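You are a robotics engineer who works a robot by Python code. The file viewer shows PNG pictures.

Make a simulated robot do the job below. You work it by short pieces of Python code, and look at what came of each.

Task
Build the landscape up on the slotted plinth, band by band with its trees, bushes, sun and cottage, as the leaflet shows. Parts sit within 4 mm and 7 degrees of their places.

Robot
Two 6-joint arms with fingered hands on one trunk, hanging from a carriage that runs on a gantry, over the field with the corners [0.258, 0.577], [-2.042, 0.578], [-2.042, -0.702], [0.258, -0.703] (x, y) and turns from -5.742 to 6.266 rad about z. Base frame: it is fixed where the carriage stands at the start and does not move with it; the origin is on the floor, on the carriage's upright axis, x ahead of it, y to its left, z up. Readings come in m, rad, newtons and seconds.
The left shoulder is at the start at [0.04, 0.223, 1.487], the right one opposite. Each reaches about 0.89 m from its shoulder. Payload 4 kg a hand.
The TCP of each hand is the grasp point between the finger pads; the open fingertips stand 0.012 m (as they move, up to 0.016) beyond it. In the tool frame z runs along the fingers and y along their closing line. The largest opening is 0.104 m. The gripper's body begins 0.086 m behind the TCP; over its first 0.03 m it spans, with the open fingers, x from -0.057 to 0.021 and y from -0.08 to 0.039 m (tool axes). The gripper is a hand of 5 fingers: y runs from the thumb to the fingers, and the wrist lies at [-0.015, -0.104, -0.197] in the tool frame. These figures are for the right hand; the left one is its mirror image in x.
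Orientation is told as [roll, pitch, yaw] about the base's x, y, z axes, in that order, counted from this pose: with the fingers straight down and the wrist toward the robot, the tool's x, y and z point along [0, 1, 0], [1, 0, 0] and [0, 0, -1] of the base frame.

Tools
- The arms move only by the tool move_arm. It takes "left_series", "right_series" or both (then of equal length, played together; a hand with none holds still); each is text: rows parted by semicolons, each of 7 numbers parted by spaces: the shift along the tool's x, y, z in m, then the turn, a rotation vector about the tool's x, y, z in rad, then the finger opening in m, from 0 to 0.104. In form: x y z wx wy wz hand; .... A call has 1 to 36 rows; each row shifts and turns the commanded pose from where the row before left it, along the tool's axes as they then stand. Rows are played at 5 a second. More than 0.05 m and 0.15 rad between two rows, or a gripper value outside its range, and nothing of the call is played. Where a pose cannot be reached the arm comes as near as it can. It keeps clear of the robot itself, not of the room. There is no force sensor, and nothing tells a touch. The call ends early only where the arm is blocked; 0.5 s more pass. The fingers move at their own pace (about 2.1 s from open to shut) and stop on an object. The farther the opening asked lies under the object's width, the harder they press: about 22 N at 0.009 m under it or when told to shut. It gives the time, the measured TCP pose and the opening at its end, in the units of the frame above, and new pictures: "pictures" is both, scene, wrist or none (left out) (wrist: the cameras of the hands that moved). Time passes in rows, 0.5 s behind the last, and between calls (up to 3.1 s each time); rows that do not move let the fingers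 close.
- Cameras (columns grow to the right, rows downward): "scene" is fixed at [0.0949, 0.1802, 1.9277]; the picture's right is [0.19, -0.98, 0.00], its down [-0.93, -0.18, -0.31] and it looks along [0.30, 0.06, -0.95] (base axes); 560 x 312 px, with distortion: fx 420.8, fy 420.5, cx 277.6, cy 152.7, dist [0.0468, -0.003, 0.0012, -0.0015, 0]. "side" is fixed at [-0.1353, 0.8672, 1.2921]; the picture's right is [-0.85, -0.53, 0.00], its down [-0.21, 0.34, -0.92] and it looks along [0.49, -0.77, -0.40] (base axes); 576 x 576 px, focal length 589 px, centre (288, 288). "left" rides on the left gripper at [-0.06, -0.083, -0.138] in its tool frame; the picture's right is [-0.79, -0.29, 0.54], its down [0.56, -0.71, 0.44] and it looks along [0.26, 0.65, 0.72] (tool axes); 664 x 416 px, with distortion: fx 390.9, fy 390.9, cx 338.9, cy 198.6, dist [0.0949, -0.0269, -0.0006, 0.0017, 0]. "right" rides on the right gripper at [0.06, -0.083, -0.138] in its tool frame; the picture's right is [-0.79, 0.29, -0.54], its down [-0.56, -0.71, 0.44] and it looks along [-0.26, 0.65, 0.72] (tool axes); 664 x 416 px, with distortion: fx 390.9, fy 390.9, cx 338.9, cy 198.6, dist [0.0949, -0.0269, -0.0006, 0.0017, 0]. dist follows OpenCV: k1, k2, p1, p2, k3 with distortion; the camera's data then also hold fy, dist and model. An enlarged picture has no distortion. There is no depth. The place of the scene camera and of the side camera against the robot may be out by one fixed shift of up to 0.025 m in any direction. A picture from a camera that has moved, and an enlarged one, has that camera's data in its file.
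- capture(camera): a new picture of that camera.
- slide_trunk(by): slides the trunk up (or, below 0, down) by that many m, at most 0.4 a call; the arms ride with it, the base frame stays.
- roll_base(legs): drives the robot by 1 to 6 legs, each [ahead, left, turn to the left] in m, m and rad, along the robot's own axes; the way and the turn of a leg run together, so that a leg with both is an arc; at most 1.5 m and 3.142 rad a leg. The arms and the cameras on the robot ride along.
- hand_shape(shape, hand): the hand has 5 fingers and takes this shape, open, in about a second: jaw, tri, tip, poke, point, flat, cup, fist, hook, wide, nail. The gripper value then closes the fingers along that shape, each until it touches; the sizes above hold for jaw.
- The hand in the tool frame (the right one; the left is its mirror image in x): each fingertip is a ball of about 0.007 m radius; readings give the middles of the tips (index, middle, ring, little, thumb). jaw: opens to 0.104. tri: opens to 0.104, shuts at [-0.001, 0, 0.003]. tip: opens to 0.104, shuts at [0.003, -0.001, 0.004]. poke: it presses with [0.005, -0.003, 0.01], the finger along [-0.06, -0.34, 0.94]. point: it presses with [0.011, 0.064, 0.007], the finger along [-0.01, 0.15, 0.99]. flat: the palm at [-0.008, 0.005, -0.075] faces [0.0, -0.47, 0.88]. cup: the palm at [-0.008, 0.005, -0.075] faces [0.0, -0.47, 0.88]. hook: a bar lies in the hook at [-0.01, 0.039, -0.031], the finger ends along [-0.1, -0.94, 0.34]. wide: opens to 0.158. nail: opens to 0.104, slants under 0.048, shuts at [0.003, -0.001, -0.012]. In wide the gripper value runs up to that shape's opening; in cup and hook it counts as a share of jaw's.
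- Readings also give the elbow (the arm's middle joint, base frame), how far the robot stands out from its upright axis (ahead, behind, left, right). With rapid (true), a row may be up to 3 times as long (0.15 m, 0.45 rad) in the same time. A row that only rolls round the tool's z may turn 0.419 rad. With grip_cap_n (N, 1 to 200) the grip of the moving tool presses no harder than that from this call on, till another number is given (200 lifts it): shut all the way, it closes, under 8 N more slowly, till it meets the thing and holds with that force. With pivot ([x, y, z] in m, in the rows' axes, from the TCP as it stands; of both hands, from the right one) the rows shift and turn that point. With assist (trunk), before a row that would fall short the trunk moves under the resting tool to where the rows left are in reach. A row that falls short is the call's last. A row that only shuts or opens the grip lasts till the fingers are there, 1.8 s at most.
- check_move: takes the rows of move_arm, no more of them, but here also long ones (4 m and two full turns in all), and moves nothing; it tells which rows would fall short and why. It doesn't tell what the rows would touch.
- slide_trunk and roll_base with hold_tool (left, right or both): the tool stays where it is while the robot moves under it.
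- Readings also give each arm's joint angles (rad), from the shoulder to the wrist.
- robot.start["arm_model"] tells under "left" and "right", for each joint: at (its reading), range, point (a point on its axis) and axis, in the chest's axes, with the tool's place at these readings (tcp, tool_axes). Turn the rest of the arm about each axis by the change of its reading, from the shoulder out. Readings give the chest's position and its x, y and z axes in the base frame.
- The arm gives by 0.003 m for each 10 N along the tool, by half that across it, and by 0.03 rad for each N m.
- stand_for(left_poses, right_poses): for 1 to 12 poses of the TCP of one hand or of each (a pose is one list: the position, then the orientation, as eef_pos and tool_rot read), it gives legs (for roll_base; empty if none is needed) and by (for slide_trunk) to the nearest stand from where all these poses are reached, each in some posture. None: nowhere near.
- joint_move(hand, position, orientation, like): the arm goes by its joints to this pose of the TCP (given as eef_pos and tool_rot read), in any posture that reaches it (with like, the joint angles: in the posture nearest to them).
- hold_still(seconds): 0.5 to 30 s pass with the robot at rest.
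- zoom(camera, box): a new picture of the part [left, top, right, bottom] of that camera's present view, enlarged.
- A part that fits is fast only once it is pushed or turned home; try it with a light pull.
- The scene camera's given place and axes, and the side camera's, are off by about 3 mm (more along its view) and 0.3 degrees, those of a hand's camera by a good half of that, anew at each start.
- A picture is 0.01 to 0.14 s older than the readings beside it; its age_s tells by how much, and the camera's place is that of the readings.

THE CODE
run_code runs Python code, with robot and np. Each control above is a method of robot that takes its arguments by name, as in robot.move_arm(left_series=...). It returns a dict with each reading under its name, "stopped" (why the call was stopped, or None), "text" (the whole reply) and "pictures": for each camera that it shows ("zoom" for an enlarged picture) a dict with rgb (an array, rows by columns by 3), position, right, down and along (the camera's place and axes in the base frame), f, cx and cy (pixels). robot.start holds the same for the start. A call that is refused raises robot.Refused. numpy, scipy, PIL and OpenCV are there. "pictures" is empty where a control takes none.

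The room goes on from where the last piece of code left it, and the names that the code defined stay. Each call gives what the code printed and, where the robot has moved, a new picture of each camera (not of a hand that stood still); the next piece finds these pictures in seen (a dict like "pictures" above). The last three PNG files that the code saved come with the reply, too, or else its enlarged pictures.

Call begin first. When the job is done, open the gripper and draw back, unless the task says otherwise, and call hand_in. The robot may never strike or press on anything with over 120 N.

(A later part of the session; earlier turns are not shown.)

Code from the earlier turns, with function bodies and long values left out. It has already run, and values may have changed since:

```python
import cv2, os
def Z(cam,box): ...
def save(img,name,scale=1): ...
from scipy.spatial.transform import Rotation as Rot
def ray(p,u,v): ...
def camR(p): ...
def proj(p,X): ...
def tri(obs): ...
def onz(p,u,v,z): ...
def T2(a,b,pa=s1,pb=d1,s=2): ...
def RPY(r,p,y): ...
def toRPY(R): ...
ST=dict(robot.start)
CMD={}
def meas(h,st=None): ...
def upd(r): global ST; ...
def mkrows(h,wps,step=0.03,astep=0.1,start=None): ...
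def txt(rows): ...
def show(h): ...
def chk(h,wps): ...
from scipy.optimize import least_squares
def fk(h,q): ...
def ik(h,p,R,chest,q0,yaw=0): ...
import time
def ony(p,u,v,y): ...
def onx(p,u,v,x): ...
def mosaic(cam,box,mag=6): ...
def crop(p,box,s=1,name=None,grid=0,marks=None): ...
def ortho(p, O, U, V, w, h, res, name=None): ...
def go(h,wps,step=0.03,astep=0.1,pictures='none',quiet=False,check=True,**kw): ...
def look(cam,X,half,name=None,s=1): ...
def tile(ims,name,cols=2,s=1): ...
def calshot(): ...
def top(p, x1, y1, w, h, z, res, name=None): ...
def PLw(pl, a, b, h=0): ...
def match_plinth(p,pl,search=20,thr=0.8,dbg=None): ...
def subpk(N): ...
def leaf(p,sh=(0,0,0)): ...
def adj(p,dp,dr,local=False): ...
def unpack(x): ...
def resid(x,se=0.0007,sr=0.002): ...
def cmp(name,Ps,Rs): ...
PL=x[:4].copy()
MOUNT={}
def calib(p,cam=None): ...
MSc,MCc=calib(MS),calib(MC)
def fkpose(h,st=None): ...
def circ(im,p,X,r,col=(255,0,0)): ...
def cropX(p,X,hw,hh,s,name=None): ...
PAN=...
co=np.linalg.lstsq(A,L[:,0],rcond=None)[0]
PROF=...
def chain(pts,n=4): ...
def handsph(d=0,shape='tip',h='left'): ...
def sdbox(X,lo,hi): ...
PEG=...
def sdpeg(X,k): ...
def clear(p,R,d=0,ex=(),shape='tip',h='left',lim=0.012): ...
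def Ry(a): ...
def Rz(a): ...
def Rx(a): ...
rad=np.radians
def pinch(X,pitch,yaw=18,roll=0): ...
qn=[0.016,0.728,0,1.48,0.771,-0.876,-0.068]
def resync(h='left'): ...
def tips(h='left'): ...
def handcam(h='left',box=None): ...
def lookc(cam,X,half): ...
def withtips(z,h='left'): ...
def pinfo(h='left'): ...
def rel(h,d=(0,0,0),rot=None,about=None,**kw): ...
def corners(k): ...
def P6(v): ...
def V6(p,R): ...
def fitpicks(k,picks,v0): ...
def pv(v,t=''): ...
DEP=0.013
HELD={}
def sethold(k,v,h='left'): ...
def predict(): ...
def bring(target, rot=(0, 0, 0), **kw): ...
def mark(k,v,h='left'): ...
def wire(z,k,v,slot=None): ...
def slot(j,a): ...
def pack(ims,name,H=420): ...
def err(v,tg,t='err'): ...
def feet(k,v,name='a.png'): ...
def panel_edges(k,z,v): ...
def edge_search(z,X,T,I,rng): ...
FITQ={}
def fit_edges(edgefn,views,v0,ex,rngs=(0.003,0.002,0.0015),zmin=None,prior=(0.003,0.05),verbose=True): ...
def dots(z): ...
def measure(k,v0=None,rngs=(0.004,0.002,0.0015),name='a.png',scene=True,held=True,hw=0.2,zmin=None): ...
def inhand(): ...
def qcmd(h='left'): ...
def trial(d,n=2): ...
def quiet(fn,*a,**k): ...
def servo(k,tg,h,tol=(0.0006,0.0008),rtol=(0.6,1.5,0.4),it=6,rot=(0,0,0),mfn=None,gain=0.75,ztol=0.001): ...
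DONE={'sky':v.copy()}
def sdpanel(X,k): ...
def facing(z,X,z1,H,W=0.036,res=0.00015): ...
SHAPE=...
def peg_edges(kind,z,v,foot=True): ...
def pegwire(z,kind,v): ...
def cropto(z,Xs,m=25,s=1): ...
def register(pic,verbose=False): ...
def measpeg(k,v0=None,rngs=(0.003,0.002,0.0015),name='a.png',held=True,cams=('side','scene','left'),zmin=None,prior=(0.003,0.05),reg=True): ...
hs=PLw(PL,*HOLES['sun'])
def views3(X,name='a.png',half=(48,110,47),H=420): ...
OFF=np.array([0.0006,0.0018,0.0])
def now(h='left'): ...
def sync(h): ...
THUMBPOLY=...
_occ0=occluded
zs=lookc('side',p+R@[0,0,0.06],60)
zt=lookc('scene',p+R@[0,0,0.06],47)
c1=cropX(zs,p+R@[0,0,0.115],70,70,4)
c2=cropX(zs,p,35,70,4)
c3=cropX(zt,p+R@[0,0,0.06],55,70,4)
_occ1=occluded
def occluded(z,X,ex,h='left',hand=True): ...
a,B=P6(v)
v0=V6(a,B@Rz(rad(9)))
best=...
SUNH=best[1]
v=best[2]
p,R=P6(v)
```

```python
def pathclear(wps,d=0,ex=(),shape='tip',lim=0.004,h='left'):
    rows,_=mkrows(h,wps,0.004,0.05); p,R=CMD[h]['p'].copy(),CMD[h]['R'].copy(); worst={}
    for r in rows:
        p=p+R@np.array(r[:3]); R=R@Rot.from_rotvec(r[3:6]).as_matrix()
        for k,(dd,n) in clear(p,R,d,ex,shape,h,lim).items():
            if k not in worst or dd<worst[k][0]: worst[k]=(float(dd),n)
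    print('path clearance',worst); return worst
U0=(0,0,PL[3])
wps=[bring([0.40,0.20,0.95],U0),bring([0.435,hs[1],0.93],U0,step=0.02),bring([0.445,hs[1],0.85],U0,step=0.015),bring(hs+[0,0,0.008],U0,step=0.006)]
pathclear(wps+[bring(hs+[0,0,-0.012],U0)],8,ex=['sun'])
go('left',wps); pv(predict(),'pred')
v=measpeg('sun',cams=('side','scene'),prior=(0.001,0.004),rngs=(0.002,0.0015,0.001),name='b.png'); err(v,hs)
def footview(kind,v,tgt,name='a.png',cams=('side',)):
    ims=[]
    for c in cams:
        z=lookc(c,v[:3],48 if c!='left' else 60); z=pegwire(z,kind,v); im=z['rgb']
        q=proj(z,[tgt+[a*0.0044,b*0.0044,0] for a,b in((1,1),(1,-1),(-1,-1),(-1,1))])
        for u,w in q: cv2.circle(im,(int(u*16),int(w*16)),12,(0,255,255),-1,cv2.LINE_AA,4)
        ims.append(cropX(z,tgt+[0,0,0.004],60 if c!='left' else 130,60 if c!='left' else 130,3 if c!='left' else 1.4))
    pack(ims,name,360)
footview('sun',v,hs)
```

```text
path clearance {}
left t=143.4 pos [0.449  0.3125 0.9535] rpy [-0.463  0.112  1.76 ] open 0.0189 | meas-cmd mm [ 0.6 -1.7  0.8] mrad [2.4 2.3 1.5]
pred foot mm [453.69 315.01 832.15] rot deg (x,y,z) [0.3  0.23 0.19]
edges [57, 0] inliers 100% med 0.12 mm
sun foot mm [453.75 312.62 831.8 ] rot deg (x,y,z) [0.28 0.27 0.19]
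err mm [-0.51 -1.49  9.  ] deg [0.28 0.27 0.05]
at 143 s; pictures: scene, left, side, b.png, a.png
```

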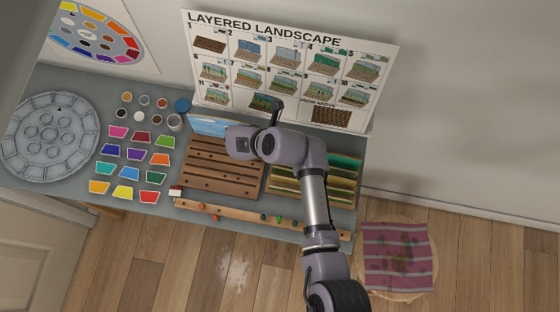

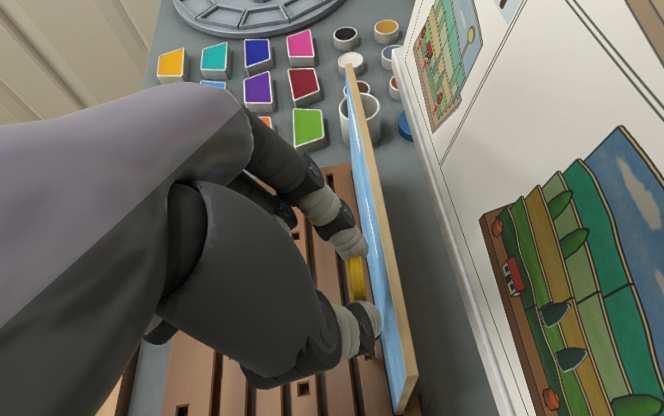

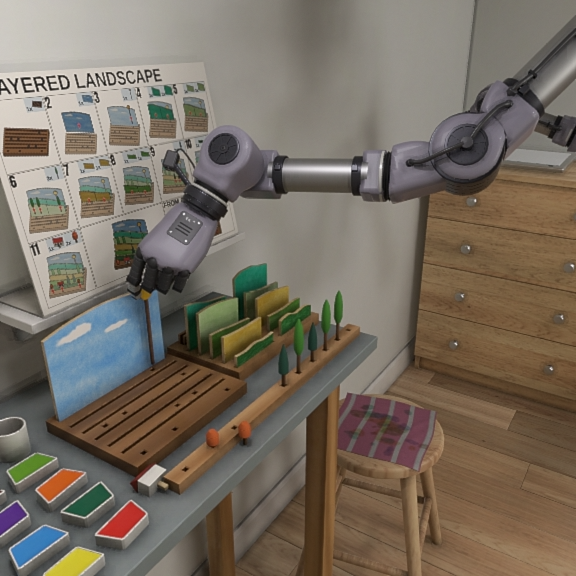

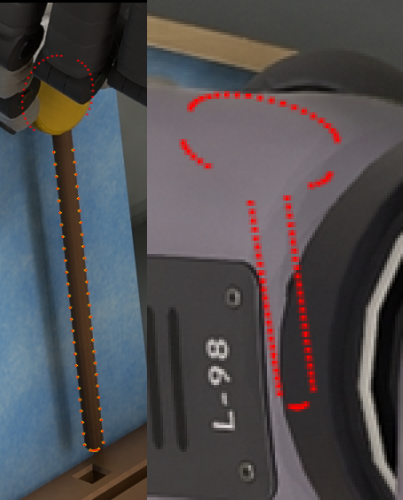

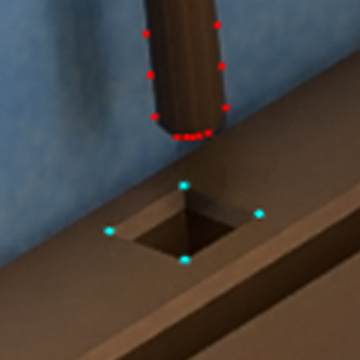

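```python
def fit_edges(edgefn,views,v0,ex,rngs=(0.003,0.002,0.0015),zmin=None,prior=(0.003,0.05),verbose=True):
    v=np.array(v0,float); v0=v.copy()
    for it,rng in enumerate(rngs):
        data=[]
        for j,z in enumerate(views):
            Xl,Tl,Il=edgefn(z,v); p,R=P6(v); X=p+Xl@R.T; keep=~occluded(z,X,ex,HELD.get('h','left'))
            if zmin is not None: keep&=X[:,2]>zmin
            if keep.sum()<2: data.append(None); continue
            tgt,n,ppm,ok=edge_search(z,X[keep],Tl[keep]@R.T,Il[keep]@R.T,rng)
            data.append((Xl[keep][ok],tgt[ok],n[ok],ppm[ok]) if ok.sum() else None); z['pts']=tgt[ok]
        def e(w):
            p,R=P6(w)
            return np.concatenate([((proj(z,p+d_[0]@R.T)-d_[1])*d_[2]).sum(1)/d_[3]*1000*z.get('w',1) for z,d_ in zip(views,data) if d_ is not None])
        for fs in((1.0,0.3) if it==0 else (0.4,0.15)):
            def f(w):
                r=e(w); return np.r_[(w[:3]-v0[:3])/prior[0]*0.3,(w[3:]-v0[3:])/prior[1]*0.3,np.sign(r)*fs*np.sqrt(np.log1p((r/fs)**2))]
            v=least_squares(f,v,x_scale=0.001).x
    r=e(v); FITQ.update(inl=np.mean(abs(r)<0.3),med=np.median(abs(r)),views=views,n=[0 if d_ is None else len(d_[0]) for d_ in data])
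    if verbose: print('edges',FITQ['n'],'inliers %.0f%%'%(100*FITQ['inl']),'med %.2f mm'%FITQ['med'])
    return v
THUMBPOLY=np.array([(0,125),(150,85),(240,90),(320,170),(372,250),(366,262),(340,262),(340,298),(380,298),(390,320),(385,360),(340,400),(240,416),(0,416)],np.float32)
INH=(HELD['t'].copy(),HELD['R'].copy())
HELD['t']=np.array([49.7,13.1,110.1])/1000; HELD['R']=Rot.from_euler('xyz',[-178.71,-27.54,-168.13],degrees=True).as_matrix(); INH=(HELD['t'].copy(),HELD['R'].copy())
def msun(name=None):
    HELD['t'],HELD['R']=INH[0].copy(),INH[1].copy()
    return measpeg('sun',cams=('side','left'),prior=(0.0015,0.003),rngs=(0.002,0.0015,0.001),name=name)
v=msun('b.png'); err(v,hs); save(pegwire(FITQ['views'][1],'sun',v),'a.png',1.5)
```

```text
no registration
edges [57, 13] inliers 100% med 0.12 mm
sun foot mm [452.97 313.38 832.45] rot deg (x,y,z) [0.3  0.24 0.18]
err mm [-1.29 -0.73  9.64] deg [0.3  0.24 0.04]
at 143 s; pictures: b.png, a.png
```

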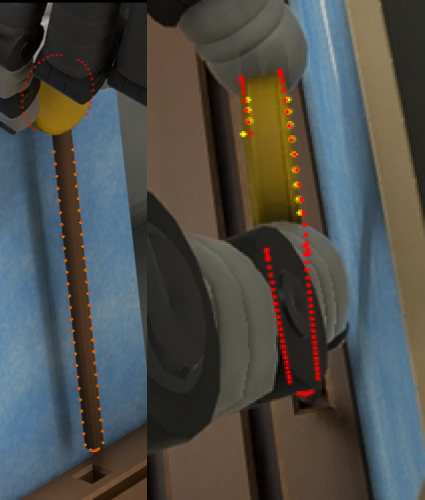

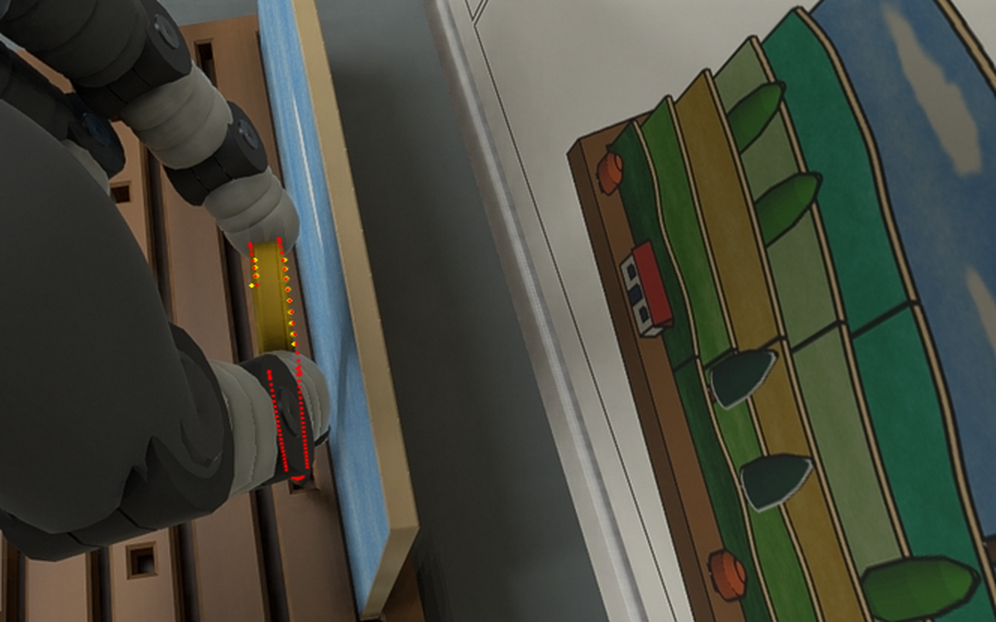

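```python
def leafX(y,z): return np.array([co[0]+co[1]*y+co[2]*(z-0.956),y,z])
LO=leafX(0.45,1.20); LU=leafX(0.0,1.20)-LO; LU/=np.linalg.norm(LU); LV=leafX(0.45,1.0)-LO; LV-=LU*(LV@LU); LV/=np.linalg.norm(LV)
lres=0.0003
def leaf2(p): return cv2.GaussianBlur(ortho(p,LO,LU,LV,0.42,0.25,lres).astype(np.float32).mean(2),(0,0),1.0)
LREF=leaf2(MSc); LCOR=cv2.goodFeaturesToTrack(LREF,160,0.03,45,blockSize=11)[:,0].astype(int)
import warnings; warnings.filterwarnings('ignore')
def match_leaf(p):
    out=[]; X=LO+LCOR[:,:1]*lres*LU+LCOR[:,1:]*lres*LV; c=(X-p['position'])@camR(p); uv=proj(p,X); H,W=p['rgb'].shape[:2]
    vis=(c[:,2]>0.03)&(abs(c[:,0]/c[:,2])<1)&(abs(c[:,1]/c[:,2])<0.7)&(uv[:,0]>10)&(uv[:,0]<W-10)&(uv[:,1]>10)&(uv[:,1]<H-10)
    hw=20;se=14
    for (i,j),x_ in zip(LCOR[vis],X[vis]):
        T=LREF[j-hw:j+hw+1,i-hw:i+hw+1]
        if T.shape!=(2*hw+1,)*2 or T.min()<=0: continue
        n=2*(hw+se)+1
        I=cv2.GaussianBlur(ortho(p,x_-(LU+LV)*(hw+se)*lres,LU,LV,(n+0.5)*lres,(n+0.5)*lres,lres).astype(np.float32).mean(2),(0,0),1.0)
        if I[se:-se,se:-se].min()<=0: continue
        r=subpk(cv2.matchTemplate(I,T,cv2.TM_CCOEFF_NORMED))
        if r and r[0]>0.85: out.append((x_,proj(p,x_+LU*(r[1]-se)*lres+LV*(r[2]-se)*lres)[0]))
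    return out
REG={}
def regpose(h='left',verbose=False):
    key=(h,ST['time'])
    if key in REG: return REG[key]
    pic=handcam(h)
    o=[(PLw(PL,a,b),u) for a,b,u,_ in match_plinth(pic,PL,3.5,0.82)]; n1=len(o); o+=match_leaf(pic)
    if len(o)<2:
        if verbose: print('no registration')
        REG[key]=(pic,0); return REG[key]
    X=np.array([a for a,_ in o]); uv=np.array([u for _,u in o]); ppm=pic['f']/np.linalg.norm(X-pic['position'],axis=1)/1000
    p0,_=now(h)
    def mk(w): return adj(pic,w[:3]+np.cross(w[3:],pic['position']-p0),w[3:])
    def f(w):
        r=((proj(mk(w),X)-uv)/ppm[:,None]/0.2).ravel(); return np.r_[w[:3]/0.0012,w[3:]/0.004,np.sign(r)*np.sqrt(np.log1p(r*r))]
    s=least_squares(f,np.zeros(6),x_scale=0.001); q=mk(s.x); r=np.linalg.norm(proj(q,X)-uv,axis=1)/ppm
    if verbose: print('reg',n1,len(o)-n1,np.round(s.x*1000,1),'med mm %.2f'%np.median(r),np.round(r[:n1],2))
    REG[key]=(q,len(o)); return REG[key]
def register(pic,verbose=False):
    q,n=regpose(pic['cam'],verbose); pic=dict(pic)
    for k in('position','right','down','along'): pic[k]=q[k]
    pic['reg']=n; return pic
v=msun('b.png'); err(v,hs)
```

```text
reg 2 16 [-0.3  0.9  0.7 -1.8 -2.6  0.2] med mm 0.03 [0.01 0.07]
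edges [57, 12] inliers 96% med 0.12 mm
sun foot mm [452.77 313.58 832.59] rot deg (x,y,z) [0.29 0.23 0.17]
err mm [-1.49 -0.53  9.79] deg [0.29 0.23 0.03]
at 143 s; pictures: b.png
```

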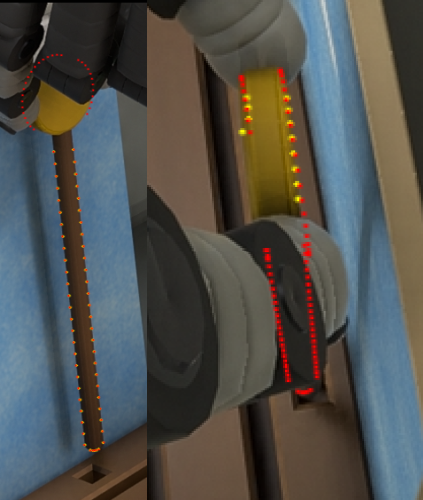

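```python
v=servo('sun',hs,0.005,mfn=msun,rtol=(1,1,2),tol=(0.0007,0.0007)); v=servo('sun',hs,0.0018,mfn=msun,rtol=(1,1,2),tol=(0.0005,0.0005))
def footview(kind,v,tgt,name='a.png',cams=('side','left')):
    ims=[]
    for c in cams:
        z=lookc(c,v[:3],48 if c!='left' else 60)
        if c=='left': z=register(z)
        z=pegwire(z,kind,v); im=z['rgb']
        q=proj(z,[tgt+[a*0.0044,b*0.0044,0] for a,b in((1,1),(1,-1),(-1,-1),(-1,1))])
        for u,w in q: cv2.circle(im,(int(u*16),int(w*16)),12,(0,255,255),-1,cv2.LINE_AA,4)
        ims.append(cropX(z,tgt+[0,0,0.004],60 if c!='left' else 110,60 if c!='left' else 110,3 if c!='left' else 1.6))
    pack(ims,name,360)
footview('sun',v,hs)
```

```text
servo mm [-1.38 -0.27  5.05] deg [0.27 0.34 0.05] inl 0.94
  servo mm [ 0.02 -1.08  4.44] deg [0.05 0.51 0.02] inl 0.75
  servo mm [-0.04  0.12  6.02] deg [0.22 0.43 0.06] inl 0.72
  servo mm [-0.18  0.26  4.92] deg [0.04 0.52 0.06] inl 0.73
  servo mm [0.21 1.28 1.74] deg [0.37 0.21 0.04] inl 0.91
  servo mm [0.36 0.51 1.63] deg [0.34 0.17 0.08] inl 0.91
  servo mm [0.1  0.35 1.52] deg [0.34 0.19 0.09] inl 0.91
at 148 s; pictures: scene, left, side, a.png
```

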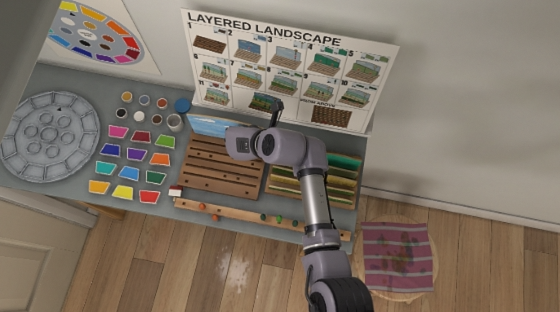

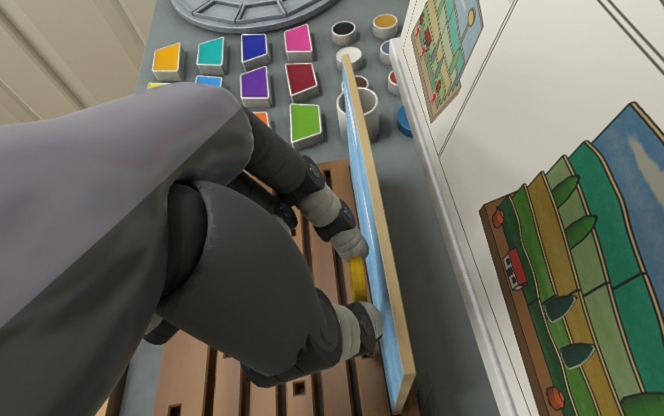

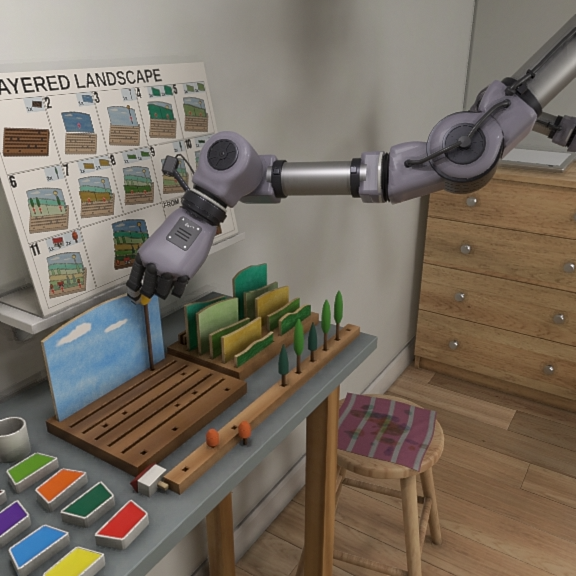

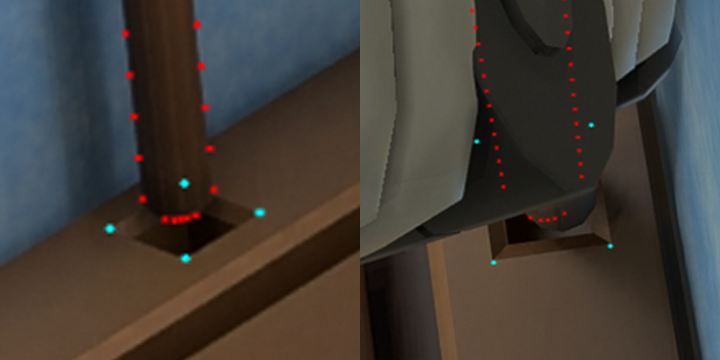

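```python
go('left',[rel('left',(-0.0008,0.0002,0),n=1),rel('left',(-0.0008,0.0002,-0.006),step=0.002)]); pv(predict(),'pred')
HELD['t'],HELD['R']=INH[0].copy(),INH[1].copy()
v=measpeg('sun',cams=('side','left'),prior=(0.0015,0.01),rngs=(0.002,0.0015,0.001),name='b.png',zmin=PL[2]+0.002); err(v,hs); footview('sun',v,hs)
```

```text
left t=149.2 pos [0.4498 0.3135 0.9406] rpy [-0.463  0.112  1.76 ] open 0.0178 | meas-cmd mm [ 0.3 -0.8  1.4] mrad [2.4 2.3 1.5]
pred foot mm [453.46 314.47 819.39] rot deg (x,y,z) [0.4  0.15 0.17]
reg 1 13 [-1.   0.1  0.1 -2.1 -1.9  0.8] med mm 0.03 [0.07]
edges [50, 11] inliers 92% med 0.13 mm
sun foot mm [453.57 314.2  819.63] rot deg (x,y,z) [ 0.68 -0.16  0.14]
err mm [-0.69  0.1  -3.17] deg [ 0.68 -0.16 -0.  ]
at 149 s; pictures: scene, left, side, b.png, a.png
```

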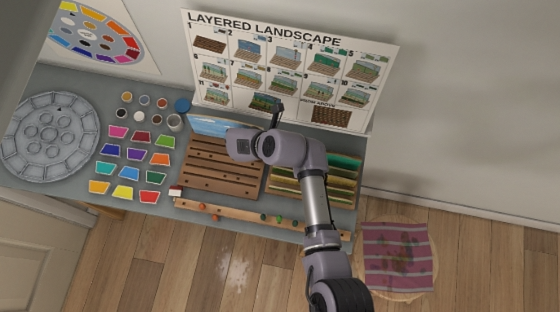

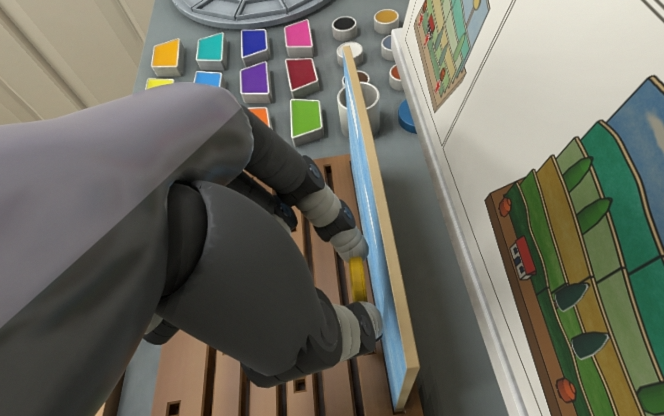

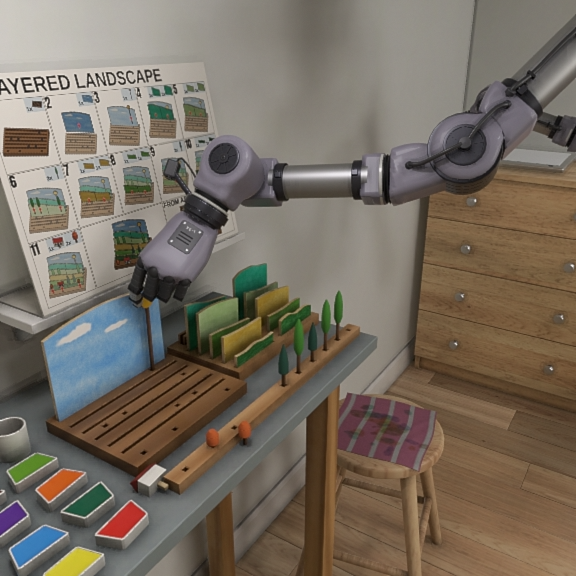

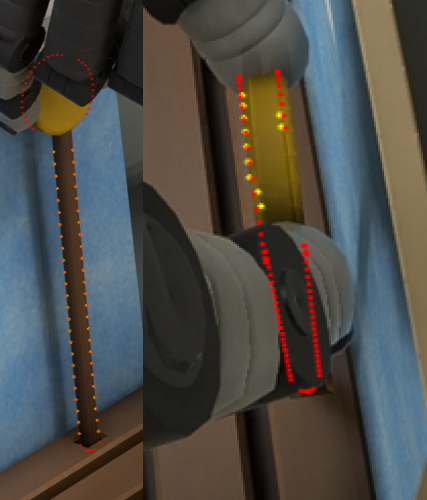

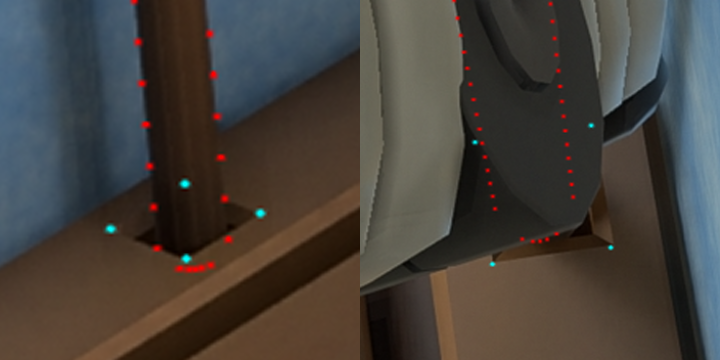

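```python
go('left',[rel('left',(0,0.0005,-0.008),step=0.002)]); pv(predict(),'pred')
go('left',[dict(o=0.034,n=3)]); pinfo()
wps=[rel('left',(-0.004,0,0.025),step=0.005),rel('left',(-0.06,-0.02,0.07),step=0.015),rel('left',(-0.12,-0.12,0.09))]
go('left',wps)
PEG['sun']=(hs[0],hs[1],0.8113,'sun')
v=measpeg('sun',[hs[0],hs[1],0.8113,0,0,0],held=False,cams=('side','scene'),zmin=PL[2]+0.002,rngs=(0.005,0.003,0.0015,0.001),prior=(0.002,0.1)); err(v,hs)
```

```text
left t=150.4 pos [0.4494 0.3131 0.9339] rpy [-0.463  0.112  1.76 ] open 0.0178 | meas-cmd mm [-0.1 -1.7  2.7] mrad [2.4 2.3 1.5]
pred foot mm [453.51 314.29 812.35] rot deg (x,y,z) [ 0.66 -0.16  0.16]
left t=152.2 pos [0.4493 0.3128 0.9334] rpy [-0.463  0.112  1.76 ] open 0.0322 | meas-cmd mm [-0.2 -2.   2.2] mrad [2.4 2.3 1.5]
pinch centre [455.2522 315.3434 932.1324] line [-0.6432 49.3972 -2.3409] len 49.5 yaw 90.7 elev -2.7
left t=155.7 pos [0.3306 0.1916 1.0221] rpy [-0.465  0.109  1.763] open 0.0322 | meas-cmd mm [ 1.1 -3.2  0.9] mrad [5.7 0.9 4.8]
edges [77, 69] inliers 86% med 0.12 mm
sun foot mm [454.04 314.21 812.46] rot deg (x,y,z) [-0.55  0.44  1.37]
err mm [ -0.22   0.11 -10.34] deg [-0.55  0.44  1.23]
at 156 s; pictures: scene, left, side, a.png
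```

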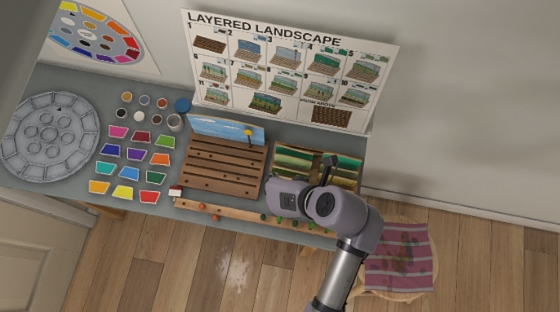

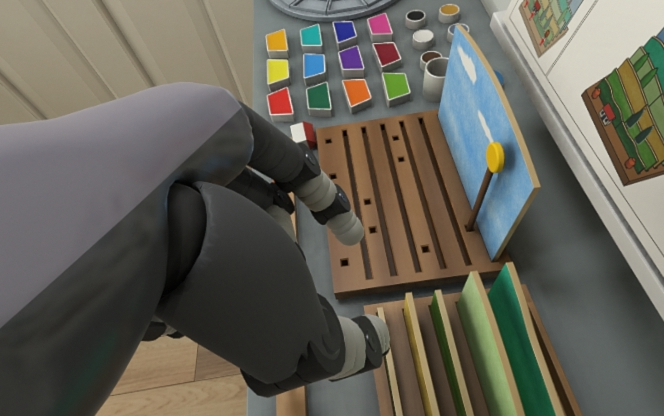

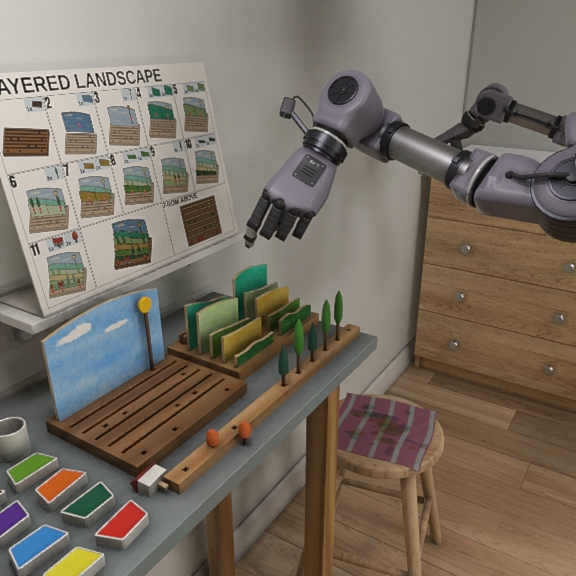

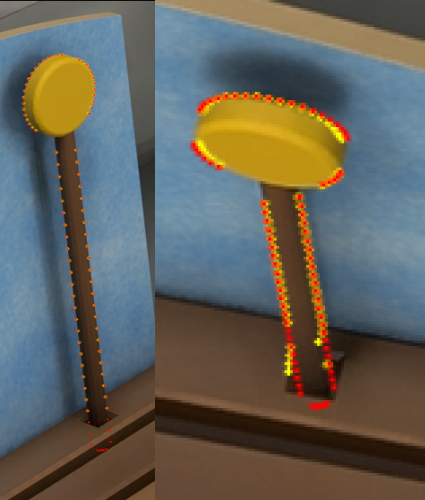

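```python
DONE['sun']=v.copy(); SHAPE['sun']=[(0,2.95),(107.5,2.95),(110.5,8),(119,12),(127.5,8),(131,2)]
_sdpeg0=sdpeg
def sdpeg(X,k):
    if PEG[k][3]!='sun': return _sdpeg0(X,k)
    x_,y_,z_,_=PEG[k]; rho=np.hypot(X[:,0]-x_,X[:,1]-y_)
    a=np.hypot(np.maximum(rho-0.003,0),np.maximum(X[:,2]-z_-SUNH,0))
    b=np.hypot(np.maximum(np.hypot(X[:,1]-y_,X[:,2]-z_-SUNH)-0.012,0),np.maximum(abs(X[:,0]-x_)-0.003,0))
    return np.minimum(a,b)
PEG['sun']=(0.4548,0.3150,0.8122,'sun')
def hat(k,off): return np.interp(0.5-off/PAN[k][2],np.linspace(0,1,5),PROF[k])/1000
def cf(d): return {k:(float(a),b) for k,(a,b) in d.items()}
for k,a,offs in(('R1',60,(0.002,)),('L1',160,(0.003,0.015,0.022))):
  for off in offs:
    for th in(10,15,20,25):
        src=[PAN[k][0],PAN[k][1]+off,PL[2]+hat(k,off)-0.008]; dst=slot(1,a)+[0,off,hat(k,off)+0.0017-0.008]
        print(k,off,th,'rack',cf(clear(*pinch(src,th,25),3,ex=[k],lim=0.005)),'plinth',cf(clear(*pinch(dst,th,25),0.5,ex=[k],lim=0.005)))
```

```text
R1 0.002 10 rack {} plinth {'sky': (-4.0, 'index')}
R1 0.002 15 rack {} plinth {'sky': (-0.5, 'index')}
R1 0.002 20 rack {} plinth {'sky': (3.1, 'index')}
R1 0.002 25 rack {} plinth {}
L1 0.003 10 rack {'L2': (-6.8, 'thumb')} plinth {'sky': (-4.7, 'index'), 'sun': (0.5, 'index')}
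L1 0.003 15 rack {'L2': (-8.9, 'thumb')} plinth {'sky': (-0.7, 'index'), 'sun': (-0.1, 'index')}
L1 0.003 20 rack {'L2': (-9.9, 'thumb')} plinth {'sky': (2.9, 'index'), 'sun': (-0.4, 'index')}
L1 0.003 25 rack {'L2': (-10.7, 'thumb')} plinth {'sun': (-0.5, 'index')}
L1 0.015 10 rack {'L2': (-4.7, 'thumb')} plinth {'sky': (-4.7, 'index')}
L1 0.015 15 rack {'L2': (-6.4, 'thumb')} plinth {'sky': (-0.7, 'index')}
L1 0.015 20 rack {'L2': (-8.3, 'thumb')} plinth {'sky': (2.9, 'index')}
L1 0.015 25 rack {'L2': (-10.3, 'thumb')} plinth {}
L1 0.022 10 rack {'L2': (-4.5, 'thumb')} plinth {'sky': (-4.6, 'index')}
L1 0.022 15 rack {'L2': (-5.4, 'thumb')} plinth {'sky': (-0.7, 'index')}
L1 0.022 20 rack {'L2': (-6.6, 'thumb')} plinth {'sky': (2.9, 'index')}
L1 0.022 25 rack {'L2': (-8.6, 'thumb')} plinth {}
at 156 s; pictures: none, as the robot has not moved
```

```python
p,R=pinch([0.34,0.16,1.04],14,25); go('left',dict(p=p,R=R,o=0.012))
upd(robot.roll_base(legs=[[-0.012,0.155,0]])); upd(robot.slide_trunk(by=-0.03)); resync(); print(ST['chest position'],ST['left_joint angles'])
def pinchc(h='left'):
    T=tips(h); return (T[0]+T[4])/2
def goto(p,R,h='left',step=0.005,tol=0.0008,it=2,**kw):
    # go so that the measured pose lands on p
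    e=now(h)[0]-CMD[h]['p']; go(h,dict(p=p-np.clip(e,-0.003,0.003),R=R,step=step,**kw),quiet=True)
    for i in range(it):
        e=now(h)[0]-p
        if max(abs(e))<tol: break
        go(h,dict(p=CMD[h]['p']-0.8*e,n=2),quiet=True,check=False)
    print('at err mm',np.round((now(h)[0]-p)*1000,1))
GR={}
def hover(k,off,th,depth=0.008,yaw=25,o=0.012,zsafe=0.985):
    X=np.array([PAN[k][0],PAN[k][1]+off,PL[2]+hat(k,off)-depth]); p,R=pinch(X,th,yaw); GR.update(k=k,X=X,p=p,R=R,off=off,depth=depth)
    print('grasp clearance',cf(clear(p,R,3,ex=[k],lim=0.005)))
    c=CMD['left']['p']; wps=[dict(p=[c[0],c[1],max(c[2],zsafe)]),dict(p=[min(p[0],0.41),p[1],zsafe],R=R,o=o),dict(p=p+[0,0,depth+0.022],step=0.02)]
    w=pathclear(wps,4)
    if w and min(a for a,_ in w.values())<1: raise RuntimeError('path')
    go('left',wps,quiet=True); goto(p+[0,0,depth+0.012],R); pinfo()
def grasp(cap=12):
    k=GR['k']; goto(GR['p'],GR['R'],step=0.005); pinfo()
    go('left',[dict(o=0.0,n=2)],grip_cap_n=cap,quiet=True); pinfo()
    mark(k,np.array([PAN[k][0],PAN[k][1],PL[2]-DEP,0,0,PL[3]]))
hover('R1',0.002,14); views3(GR['X'],H=340)
```

```text
left t=158.9 pos [0.3373 0.1595 1.0425] rpy [-0.116 -0.223  0.474] open 0.0133 | meas-cmd mm [-0.7 -3.2 -0.4] mrad [-8.8 -6.5 23.6]
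[-0.13, -0.1862, 1.3587] [-0.576, 1.299, 0.0, 2.037, 0.098, -0.773, 1.583]
grasp clearance {}
path clearance {}
left hand would fall short: row 10 (row 10: the arm would meet the robot's body; short by 0.004 m and 0.0 rad; another posture of the arm reaches the last pose; with assist the robot looks for a place from which the rows are in reach)
left fingertips at the last pose, as now bent (base frame): [[0.459, 0.069, 0.936], [0.425, 0.078, 0.981], [0.414, 0.091, 0.986], [0.404, 0.104, 0.99], [0.433, 0.065, 0.931]]
Traceback (most recent call last):
  File "code61", line 25, in <module>
    hover('R1',0.002,14); views3(GR['X'],H=340)
    ~~~~~^^^^^^^^^^^^^^^
  File "code61", line 20, in hover
    go('left',wps,quiet=True); goto(p+[0,0,depth+0.012],R); pinfo()
    ~~^^^^^^^^^^^^^^^^^^^^^^^
  File "code12", line 11, in go
    raise RuntimeError('would fall short')
RuntimeError: would fall short
at 162 s; pictures: scene, right, left, side
```

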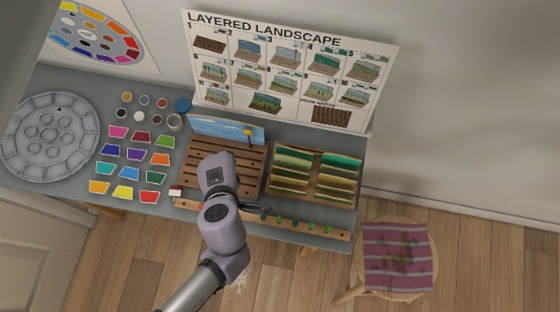

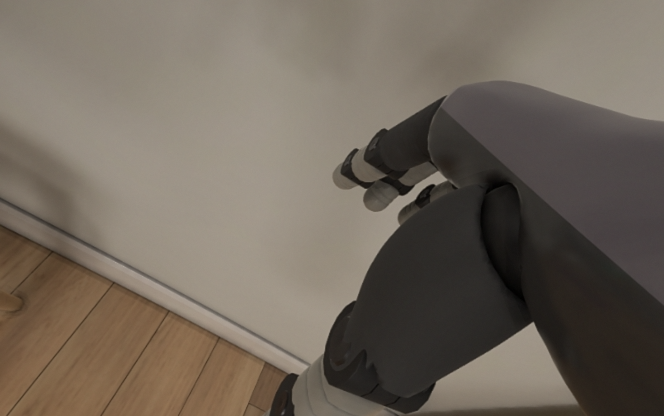

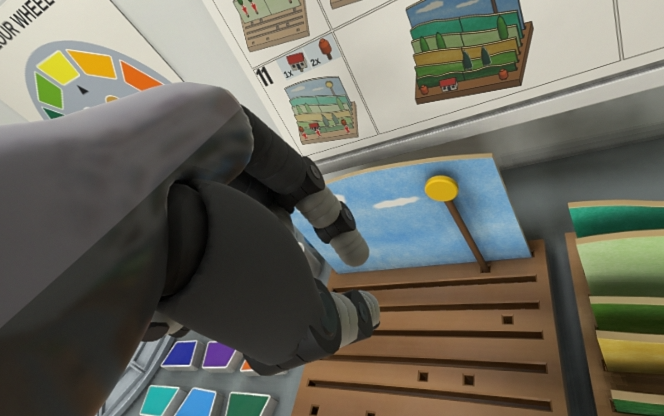

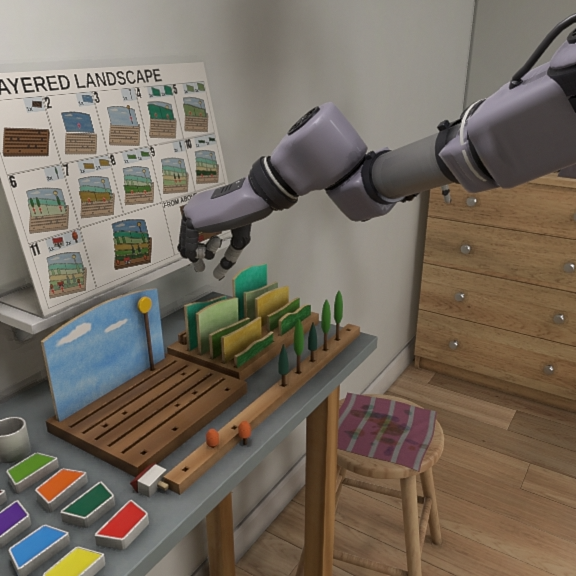

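```python
for ch in([-0.13,-0.186,1.359],[-0.13,-0.235,1.38],[-0.11,-0.24,1.39]):
  s=''
  for X,th in(([0.446,0.068,0.934],14),([0.35,0.068,0.84],10),([0.40,0.068,0.97],10),([0.442,0.428,0.90],20),([0.346,0.428,0.84],15),([0.38,0.428,0.96],15)):
    q,e,mg,sv=ik('left',*pinch(X,th,25),ch,qn); s+=' | q2 %.2f q6 %.2f e%.3f s%.3f'%(q[1],q[5],e,sv)
  print(ch,s)
upd(robot.roll_base(legs=[[0.0,-0.05,0]])); upd(robot.slide_trunk(by=0.015)); resync(); print(ST['chest position'])
hover('R1',0.002,14); views3(GR['X'],H=340)
```

```text
[-0.13, -0.186, 1.359]  | q2 -0.17 q6 -1.02 e0.000 s0.087 | q2 -0.17 q6 -0.86 e0.000 s0.075 | q2 -0.21 q6 -1.24 e0.000 s0.091 | q2 0.66 q6 -0.50 e0.000 s0.048 | q2 0.72 q6 -0.42 e0.000 s0.043 | q2 0.93 q6 -0.65 e0.000 s0.058
[-0.13, -0.235, 1.38]  | q2 -0.02 q6 -0.98 e0.000 s0.087 | q2 -0.02 q6 -0.81 e0.000 s0.075 | q2 -0.03 q6 -1.21 e0.000 s0.094 | q2 0.68 q6 -0.44 e0.000 s0.033 | q2 0.74 q6 -0.37 e0.000 s0.031 | q2 0.91 q6 -0.58 e0.000 s0.049
[-0.11, -0.24, 1.39]  | q2 -0.01 q6 -0.96 e0.000 s0.086 | q2 -0.00 q6 -0.77 e0.000 s0.072 | q2 -0.01 q6 -1.19 e0.000 s0.092 | q2 0.71 q6 -0.41 e0.000 s0.032 | q2 0.75 q6 -0.33 e0.000 s0.028 | q2 0.95 q6 -0.51 e0.000 s0.044
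[-0.1299, -0.2358, 1.3738]
grasp clearance {}
path clearance {}
at err mm [0.5 1.  0. ]
pinch centre [446.4554  68.6531 923.7914] line [26.0516  5.2558  5.271 ] len 27.1 yaw 11.4 elev 11.2
at 169 s; pictures: scene, right, left, side, a.png
```

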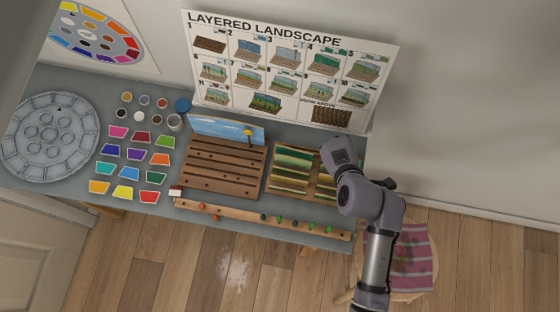

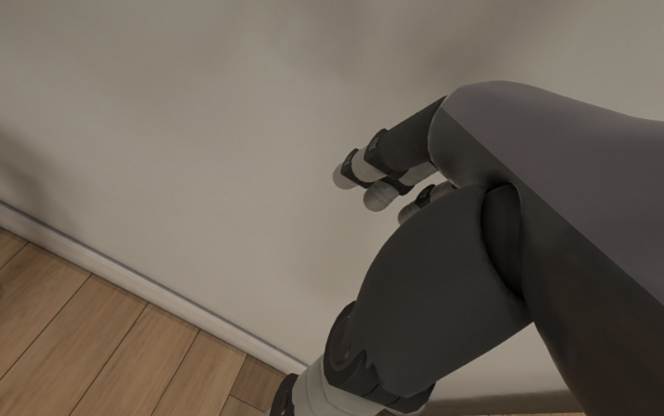

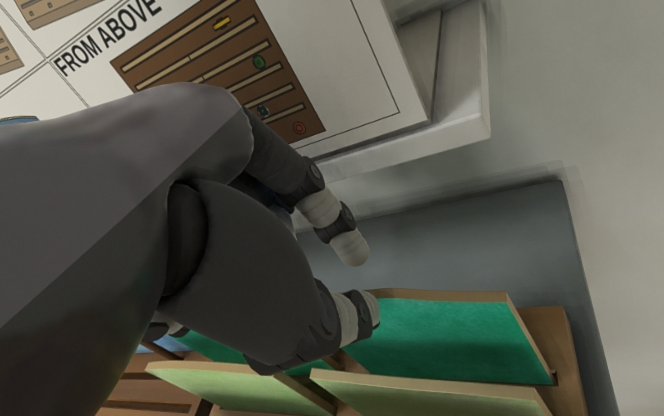

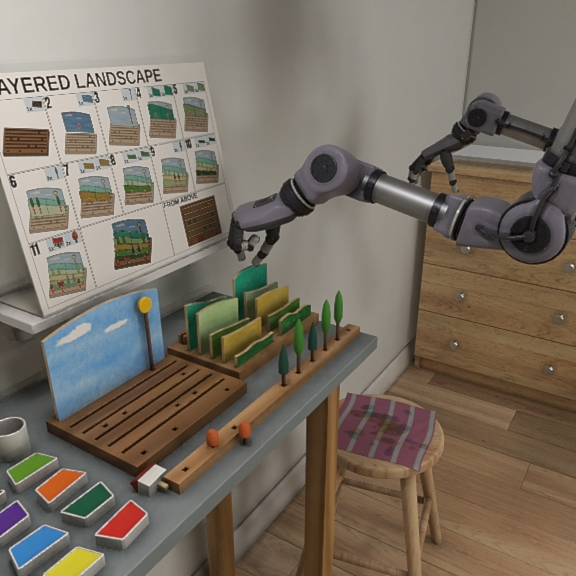

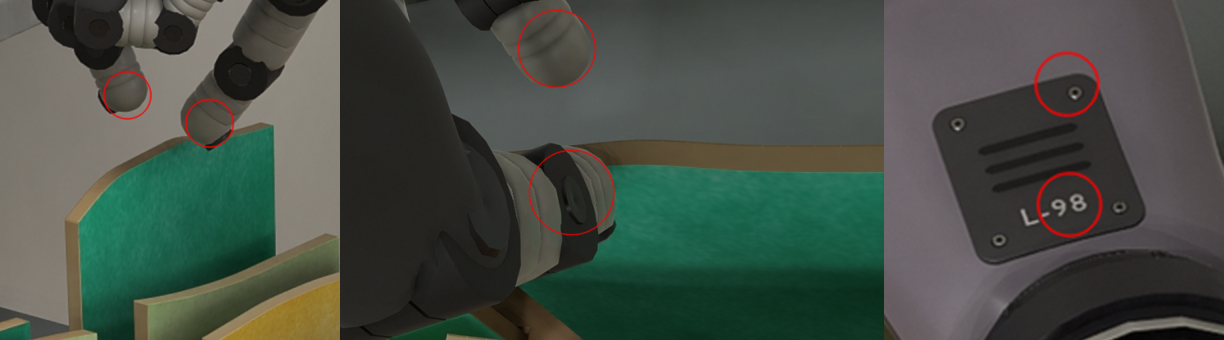

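```python
def liftout(k,dz=0.022):
    go('left',rel('left',(0,0,dz),step=0.004),quiet=True); pinfo()
    pv(predict(),'pred'); v=measure(k,rngs=(0.006,0.003,0.002,0.0015),name='a.png'); inhand(); return v
def measure(k,v0=None,rngs=(0.004,0.002,0.0015),name='a.png',scene=True,held=True,hw=1,zmin=None):
    v0=predict() if v0 is None else np.array(v0); p,R=P6(v0); W=PAN[k][2]; Hh=max(PROF[k])/1000+DEP; mid=p+R@[0,0,Hh/2]
    views=[lookc('side',mid,max(48,(max(W*0.8,Hh+W*0.4))*0.62*589/np.linalg.norm(mid-MSc['position'])))]
    if scene: views.append(lookc('scene',mid,max(47,W*0.7*420/1.1)))
    if held and hw>0:
        hc=register(handcam('left',[270,170,664,416])); hc['w']=hw if hc['reg']>=4 else 0.2; views.append(hc)
    v=fit_edges(lambda z,v:panel_edges(k,z,v),views,v0,[k],rngs,zmin=PL[2]-0.002 if zmin is None else zmin)
    pv(v,k); p,R=P6(v); Xs=[p+R@c for c in corners(k).values()]
    if name: pack([cropto(dots(wire(z,k,v)),Xs,25) if z['cam']!='left' else dots(wire(z,k,v)) for z in views],name,340)
    if held: mark(k,v)
    return v
grasp(); v=liftout('R1')
```

```text
at err mm [ 0.9 -0.6  0.4]
pinch centre [446.8483  67.0613 904.161 ] line [26.0546  5.2465  5.2654] len 27.1 yaw 11.4 elev 11.2
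pinch centre [445.5631  68.3772 904.952 ] line [15.9271 -0.696   2.6043] len 16.2 yaw -2.5 elev 9.3
pinch centre [445.5551  68.1368 926.1859] line [14.3959 -2.5268  2.2435] len 14.8 yaw -10.0 elev 8.7
pred foot mm [446.41  66.05 831.42] rot deg (x,y,z) [-0.04 -0.08  0.14]
edges [15, 4, 38] inliers 68% med 0.09 mm
R1 foot mm [442.74  69.54 832.38] rot deg (x,y,z) [ 0.65 -3.71  2.01]
   in hand [  9.9 -23.3  93.2] [-178.93  -10.27  112.86]
at 174 s; pictures: scene, left, side, a.png
```

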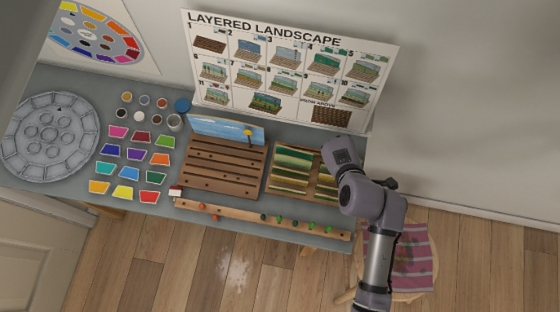

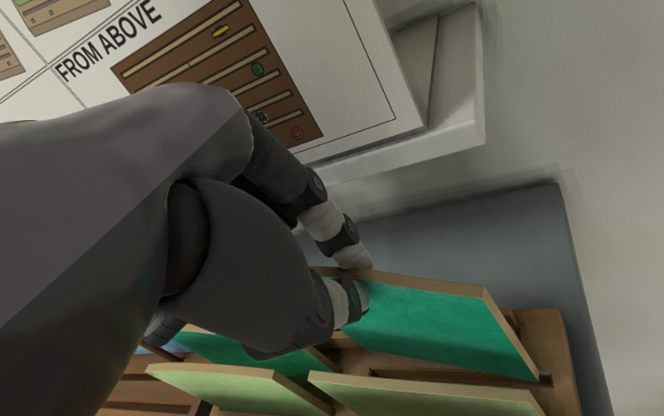

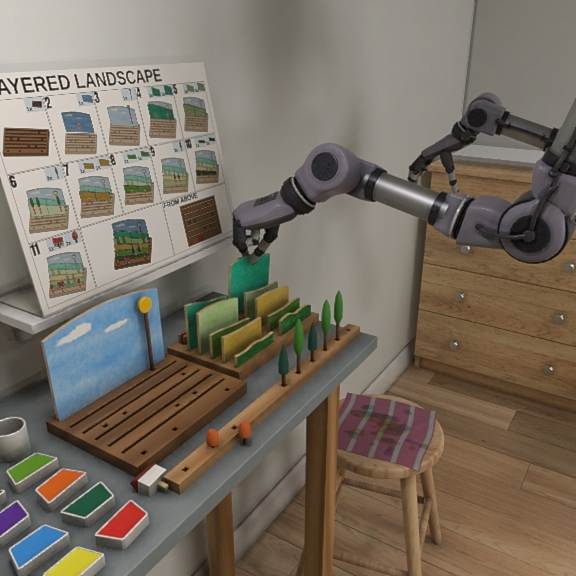

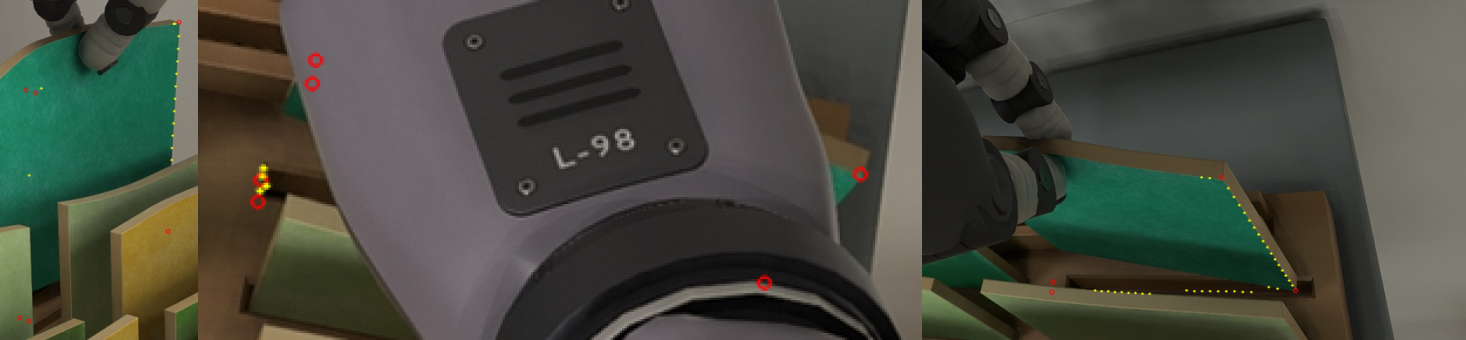

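```python
print(ST['left_fingertips'],ST['left_opening'])
def fromline(k,frac=1.0,roll=0):
    T=tips(); d=T[0]-T[4]; d/=np.linalg.norm(d); c=(T[0]+T[4])/2
    R=Rot.from_euler('xyz',[roll,-np.arcsin(d[2])*frac,np.arctan2(d[1],d[0])*frac]).as_matrix()
    return V6(c-R@[0,GR['off'],hat(k,GR['off'])+DEP-GR['depth']],R)
def acquire(k,name='a.png'):
    v0=fromline(k); p,R=P6(v0); Hh=max(PROF[k])/1000+DEP; mid=p+R@[0,0,Hh/2]
    views=[lookc('side',mid,52),lookc('scene',mid,47),register(handcam('left',[270,170,664,416]))]; views[2]['w']=1 if views[2]['reg']>=4 else 0.3
    c=pinchc(); best=None; T=tips(); d=T[0]-T[4]; yw=np.arctan2(d[1],d[0]); el=np.arcsin(d[2]/np.linalg.norm(d))
    for dy in(0,-4,4,-8,8):
        for de in(0,-4,4):
            R=Rot.from_euler('xyz',[0,-el+rad(de),yw+rad(dy)]).as_matrix(); w0=V6(c-R@[0,GR['off'],hat(k,GR['off'])+DEP-GR['depth']],R)
            try: w=fit_edges(lambda z,v:panel_edges(k,z,v),views,w0,[k],(0.005,0.003,0.0015),zmin=PL[2],verbose=False)
            except Exception as e: continue
            s=FITQ['inl']*sum(FITQ['n'])
            if best is None or s>best[0]: best=(s,w)
        if best and best[0]>95: break
    v=fit_edges(lambda z,v:panel_edges(k,z,v),views,best[1],[k],(0.002,0.0015),zmin=PL[2]); pv(v,k); mark(k,v); inhand(); p,R=P6(v); Xs=[p+R@c for c in corners(k).values()]
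    if name: pack([cropto(dots(wire(z,k,v)),Xs,25) if z['cam']!='left' else dots(wire(z,k,v)) for z in views],name,340)
    return v
t0=time.time(); v=acquire('R1'); print(time.time()-t0)
```

```text
[[-0.0062, 0.0053, 0.0035], [0.01, -0.0025, -0.0591], [0.0275, -0.0039, -0.0663], [0.0437, -0.008, -0.071], [0.0022, -0.0068, 0.0022]] 0.0022
edges [30, 2, 47] inliers 89% med 0.07 mm
R1 foot mm [451.95  68.66 832.63] rot deg (x,y,z) [ 1.42 -3.69 -8.52]
   in hand [  5.3 -15.5  95.2] [179.26 -10.14 123.54]
8.198416948318481
at 174 s; pictures: a.png
```

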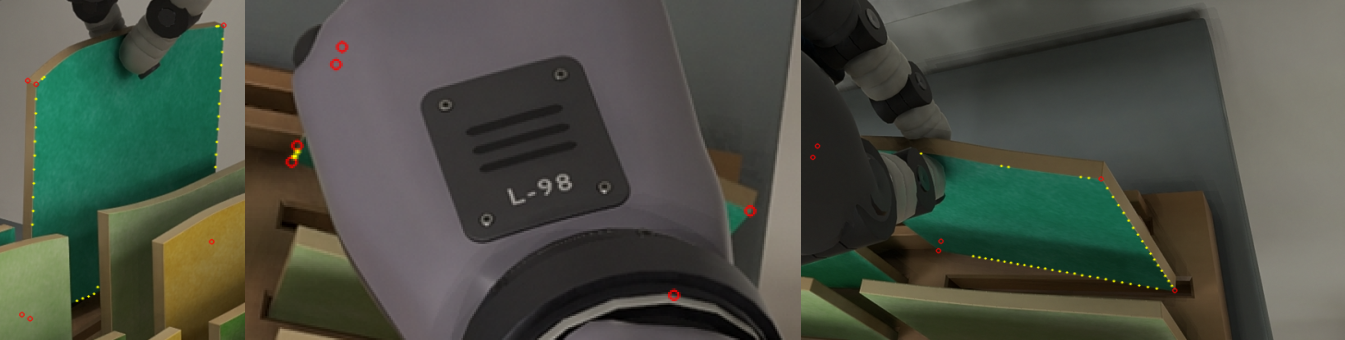

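```python
def carry(k,tg,lean,h=0.008,zc=0.925,xc=None):
    v=HELD['v']; U=(0,-rad(lean),PL[3]); xc=tg[0]-0.012 if xc is None else xc
    wps=[bring([v[0],v[1],zc],v[3:],step=0.015),bring([min(xc,v[0]),v[1]+0.02,zc],U,astep=0.04,step=0.015),bring([xc,tg[1],zc],U,step=0.025),bring([xc,tg[1],tg[2]+h+0.012],U,step=0.015),bring(tg+[0,0,h],U,step=0.006)]
    w=pathclear(wps,-2,ex=[k],lim=0.006)
    if w and min(a for a,_ in w.values())<0.5: raise RuntimeError('path')
    go('left',wps,quiet=True); pinfo(); pv(predict(),'pred'); v=measure(k,rngs=(0.005,0.003,0.0015)); err(v,tg); inhand(); return v
tg=slot(1,62.5)
for lean in(0,2,4):
    w=bring(tg+[0,0,-0.0113],(0,-rad(lean),PL[3])); print(lean,cf(clear(w['p'],w['R'],-2,ex=['R1'])))
v=carry('R1',tg,3.5)
```

```text
0 {'sky': (-2.7, 'index')}
2 {'sky': (2.0, 'index')}
4 {'sky': (6.7, 'index')}
path clearance {}
pinch centre [437.4357 423.4662 924.0835] line [13.3257  1.4625  1.0703] len 13.4 yaw 6.3 elev 4.6
pred foot mm [442.59 423.93 830.66] rot deg (x,y,z) [-0.02 -3.41  0.13]
edges [64, 9, 48] inliers 90% med 0.07 mm
R1 foot mm [446.97 421.01 829.4 ] rot deg (x,y,z) [-1.43 -5.95  7.38]
err mm [ 4.98 -2.56  6.59] deg [-1.43 -5.95  7.24]
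   in hand [  0.6 -13.8  97.4] [179.56  -7.58 116.23]
at 182 s; pictures: scene, left, side, a.png
```

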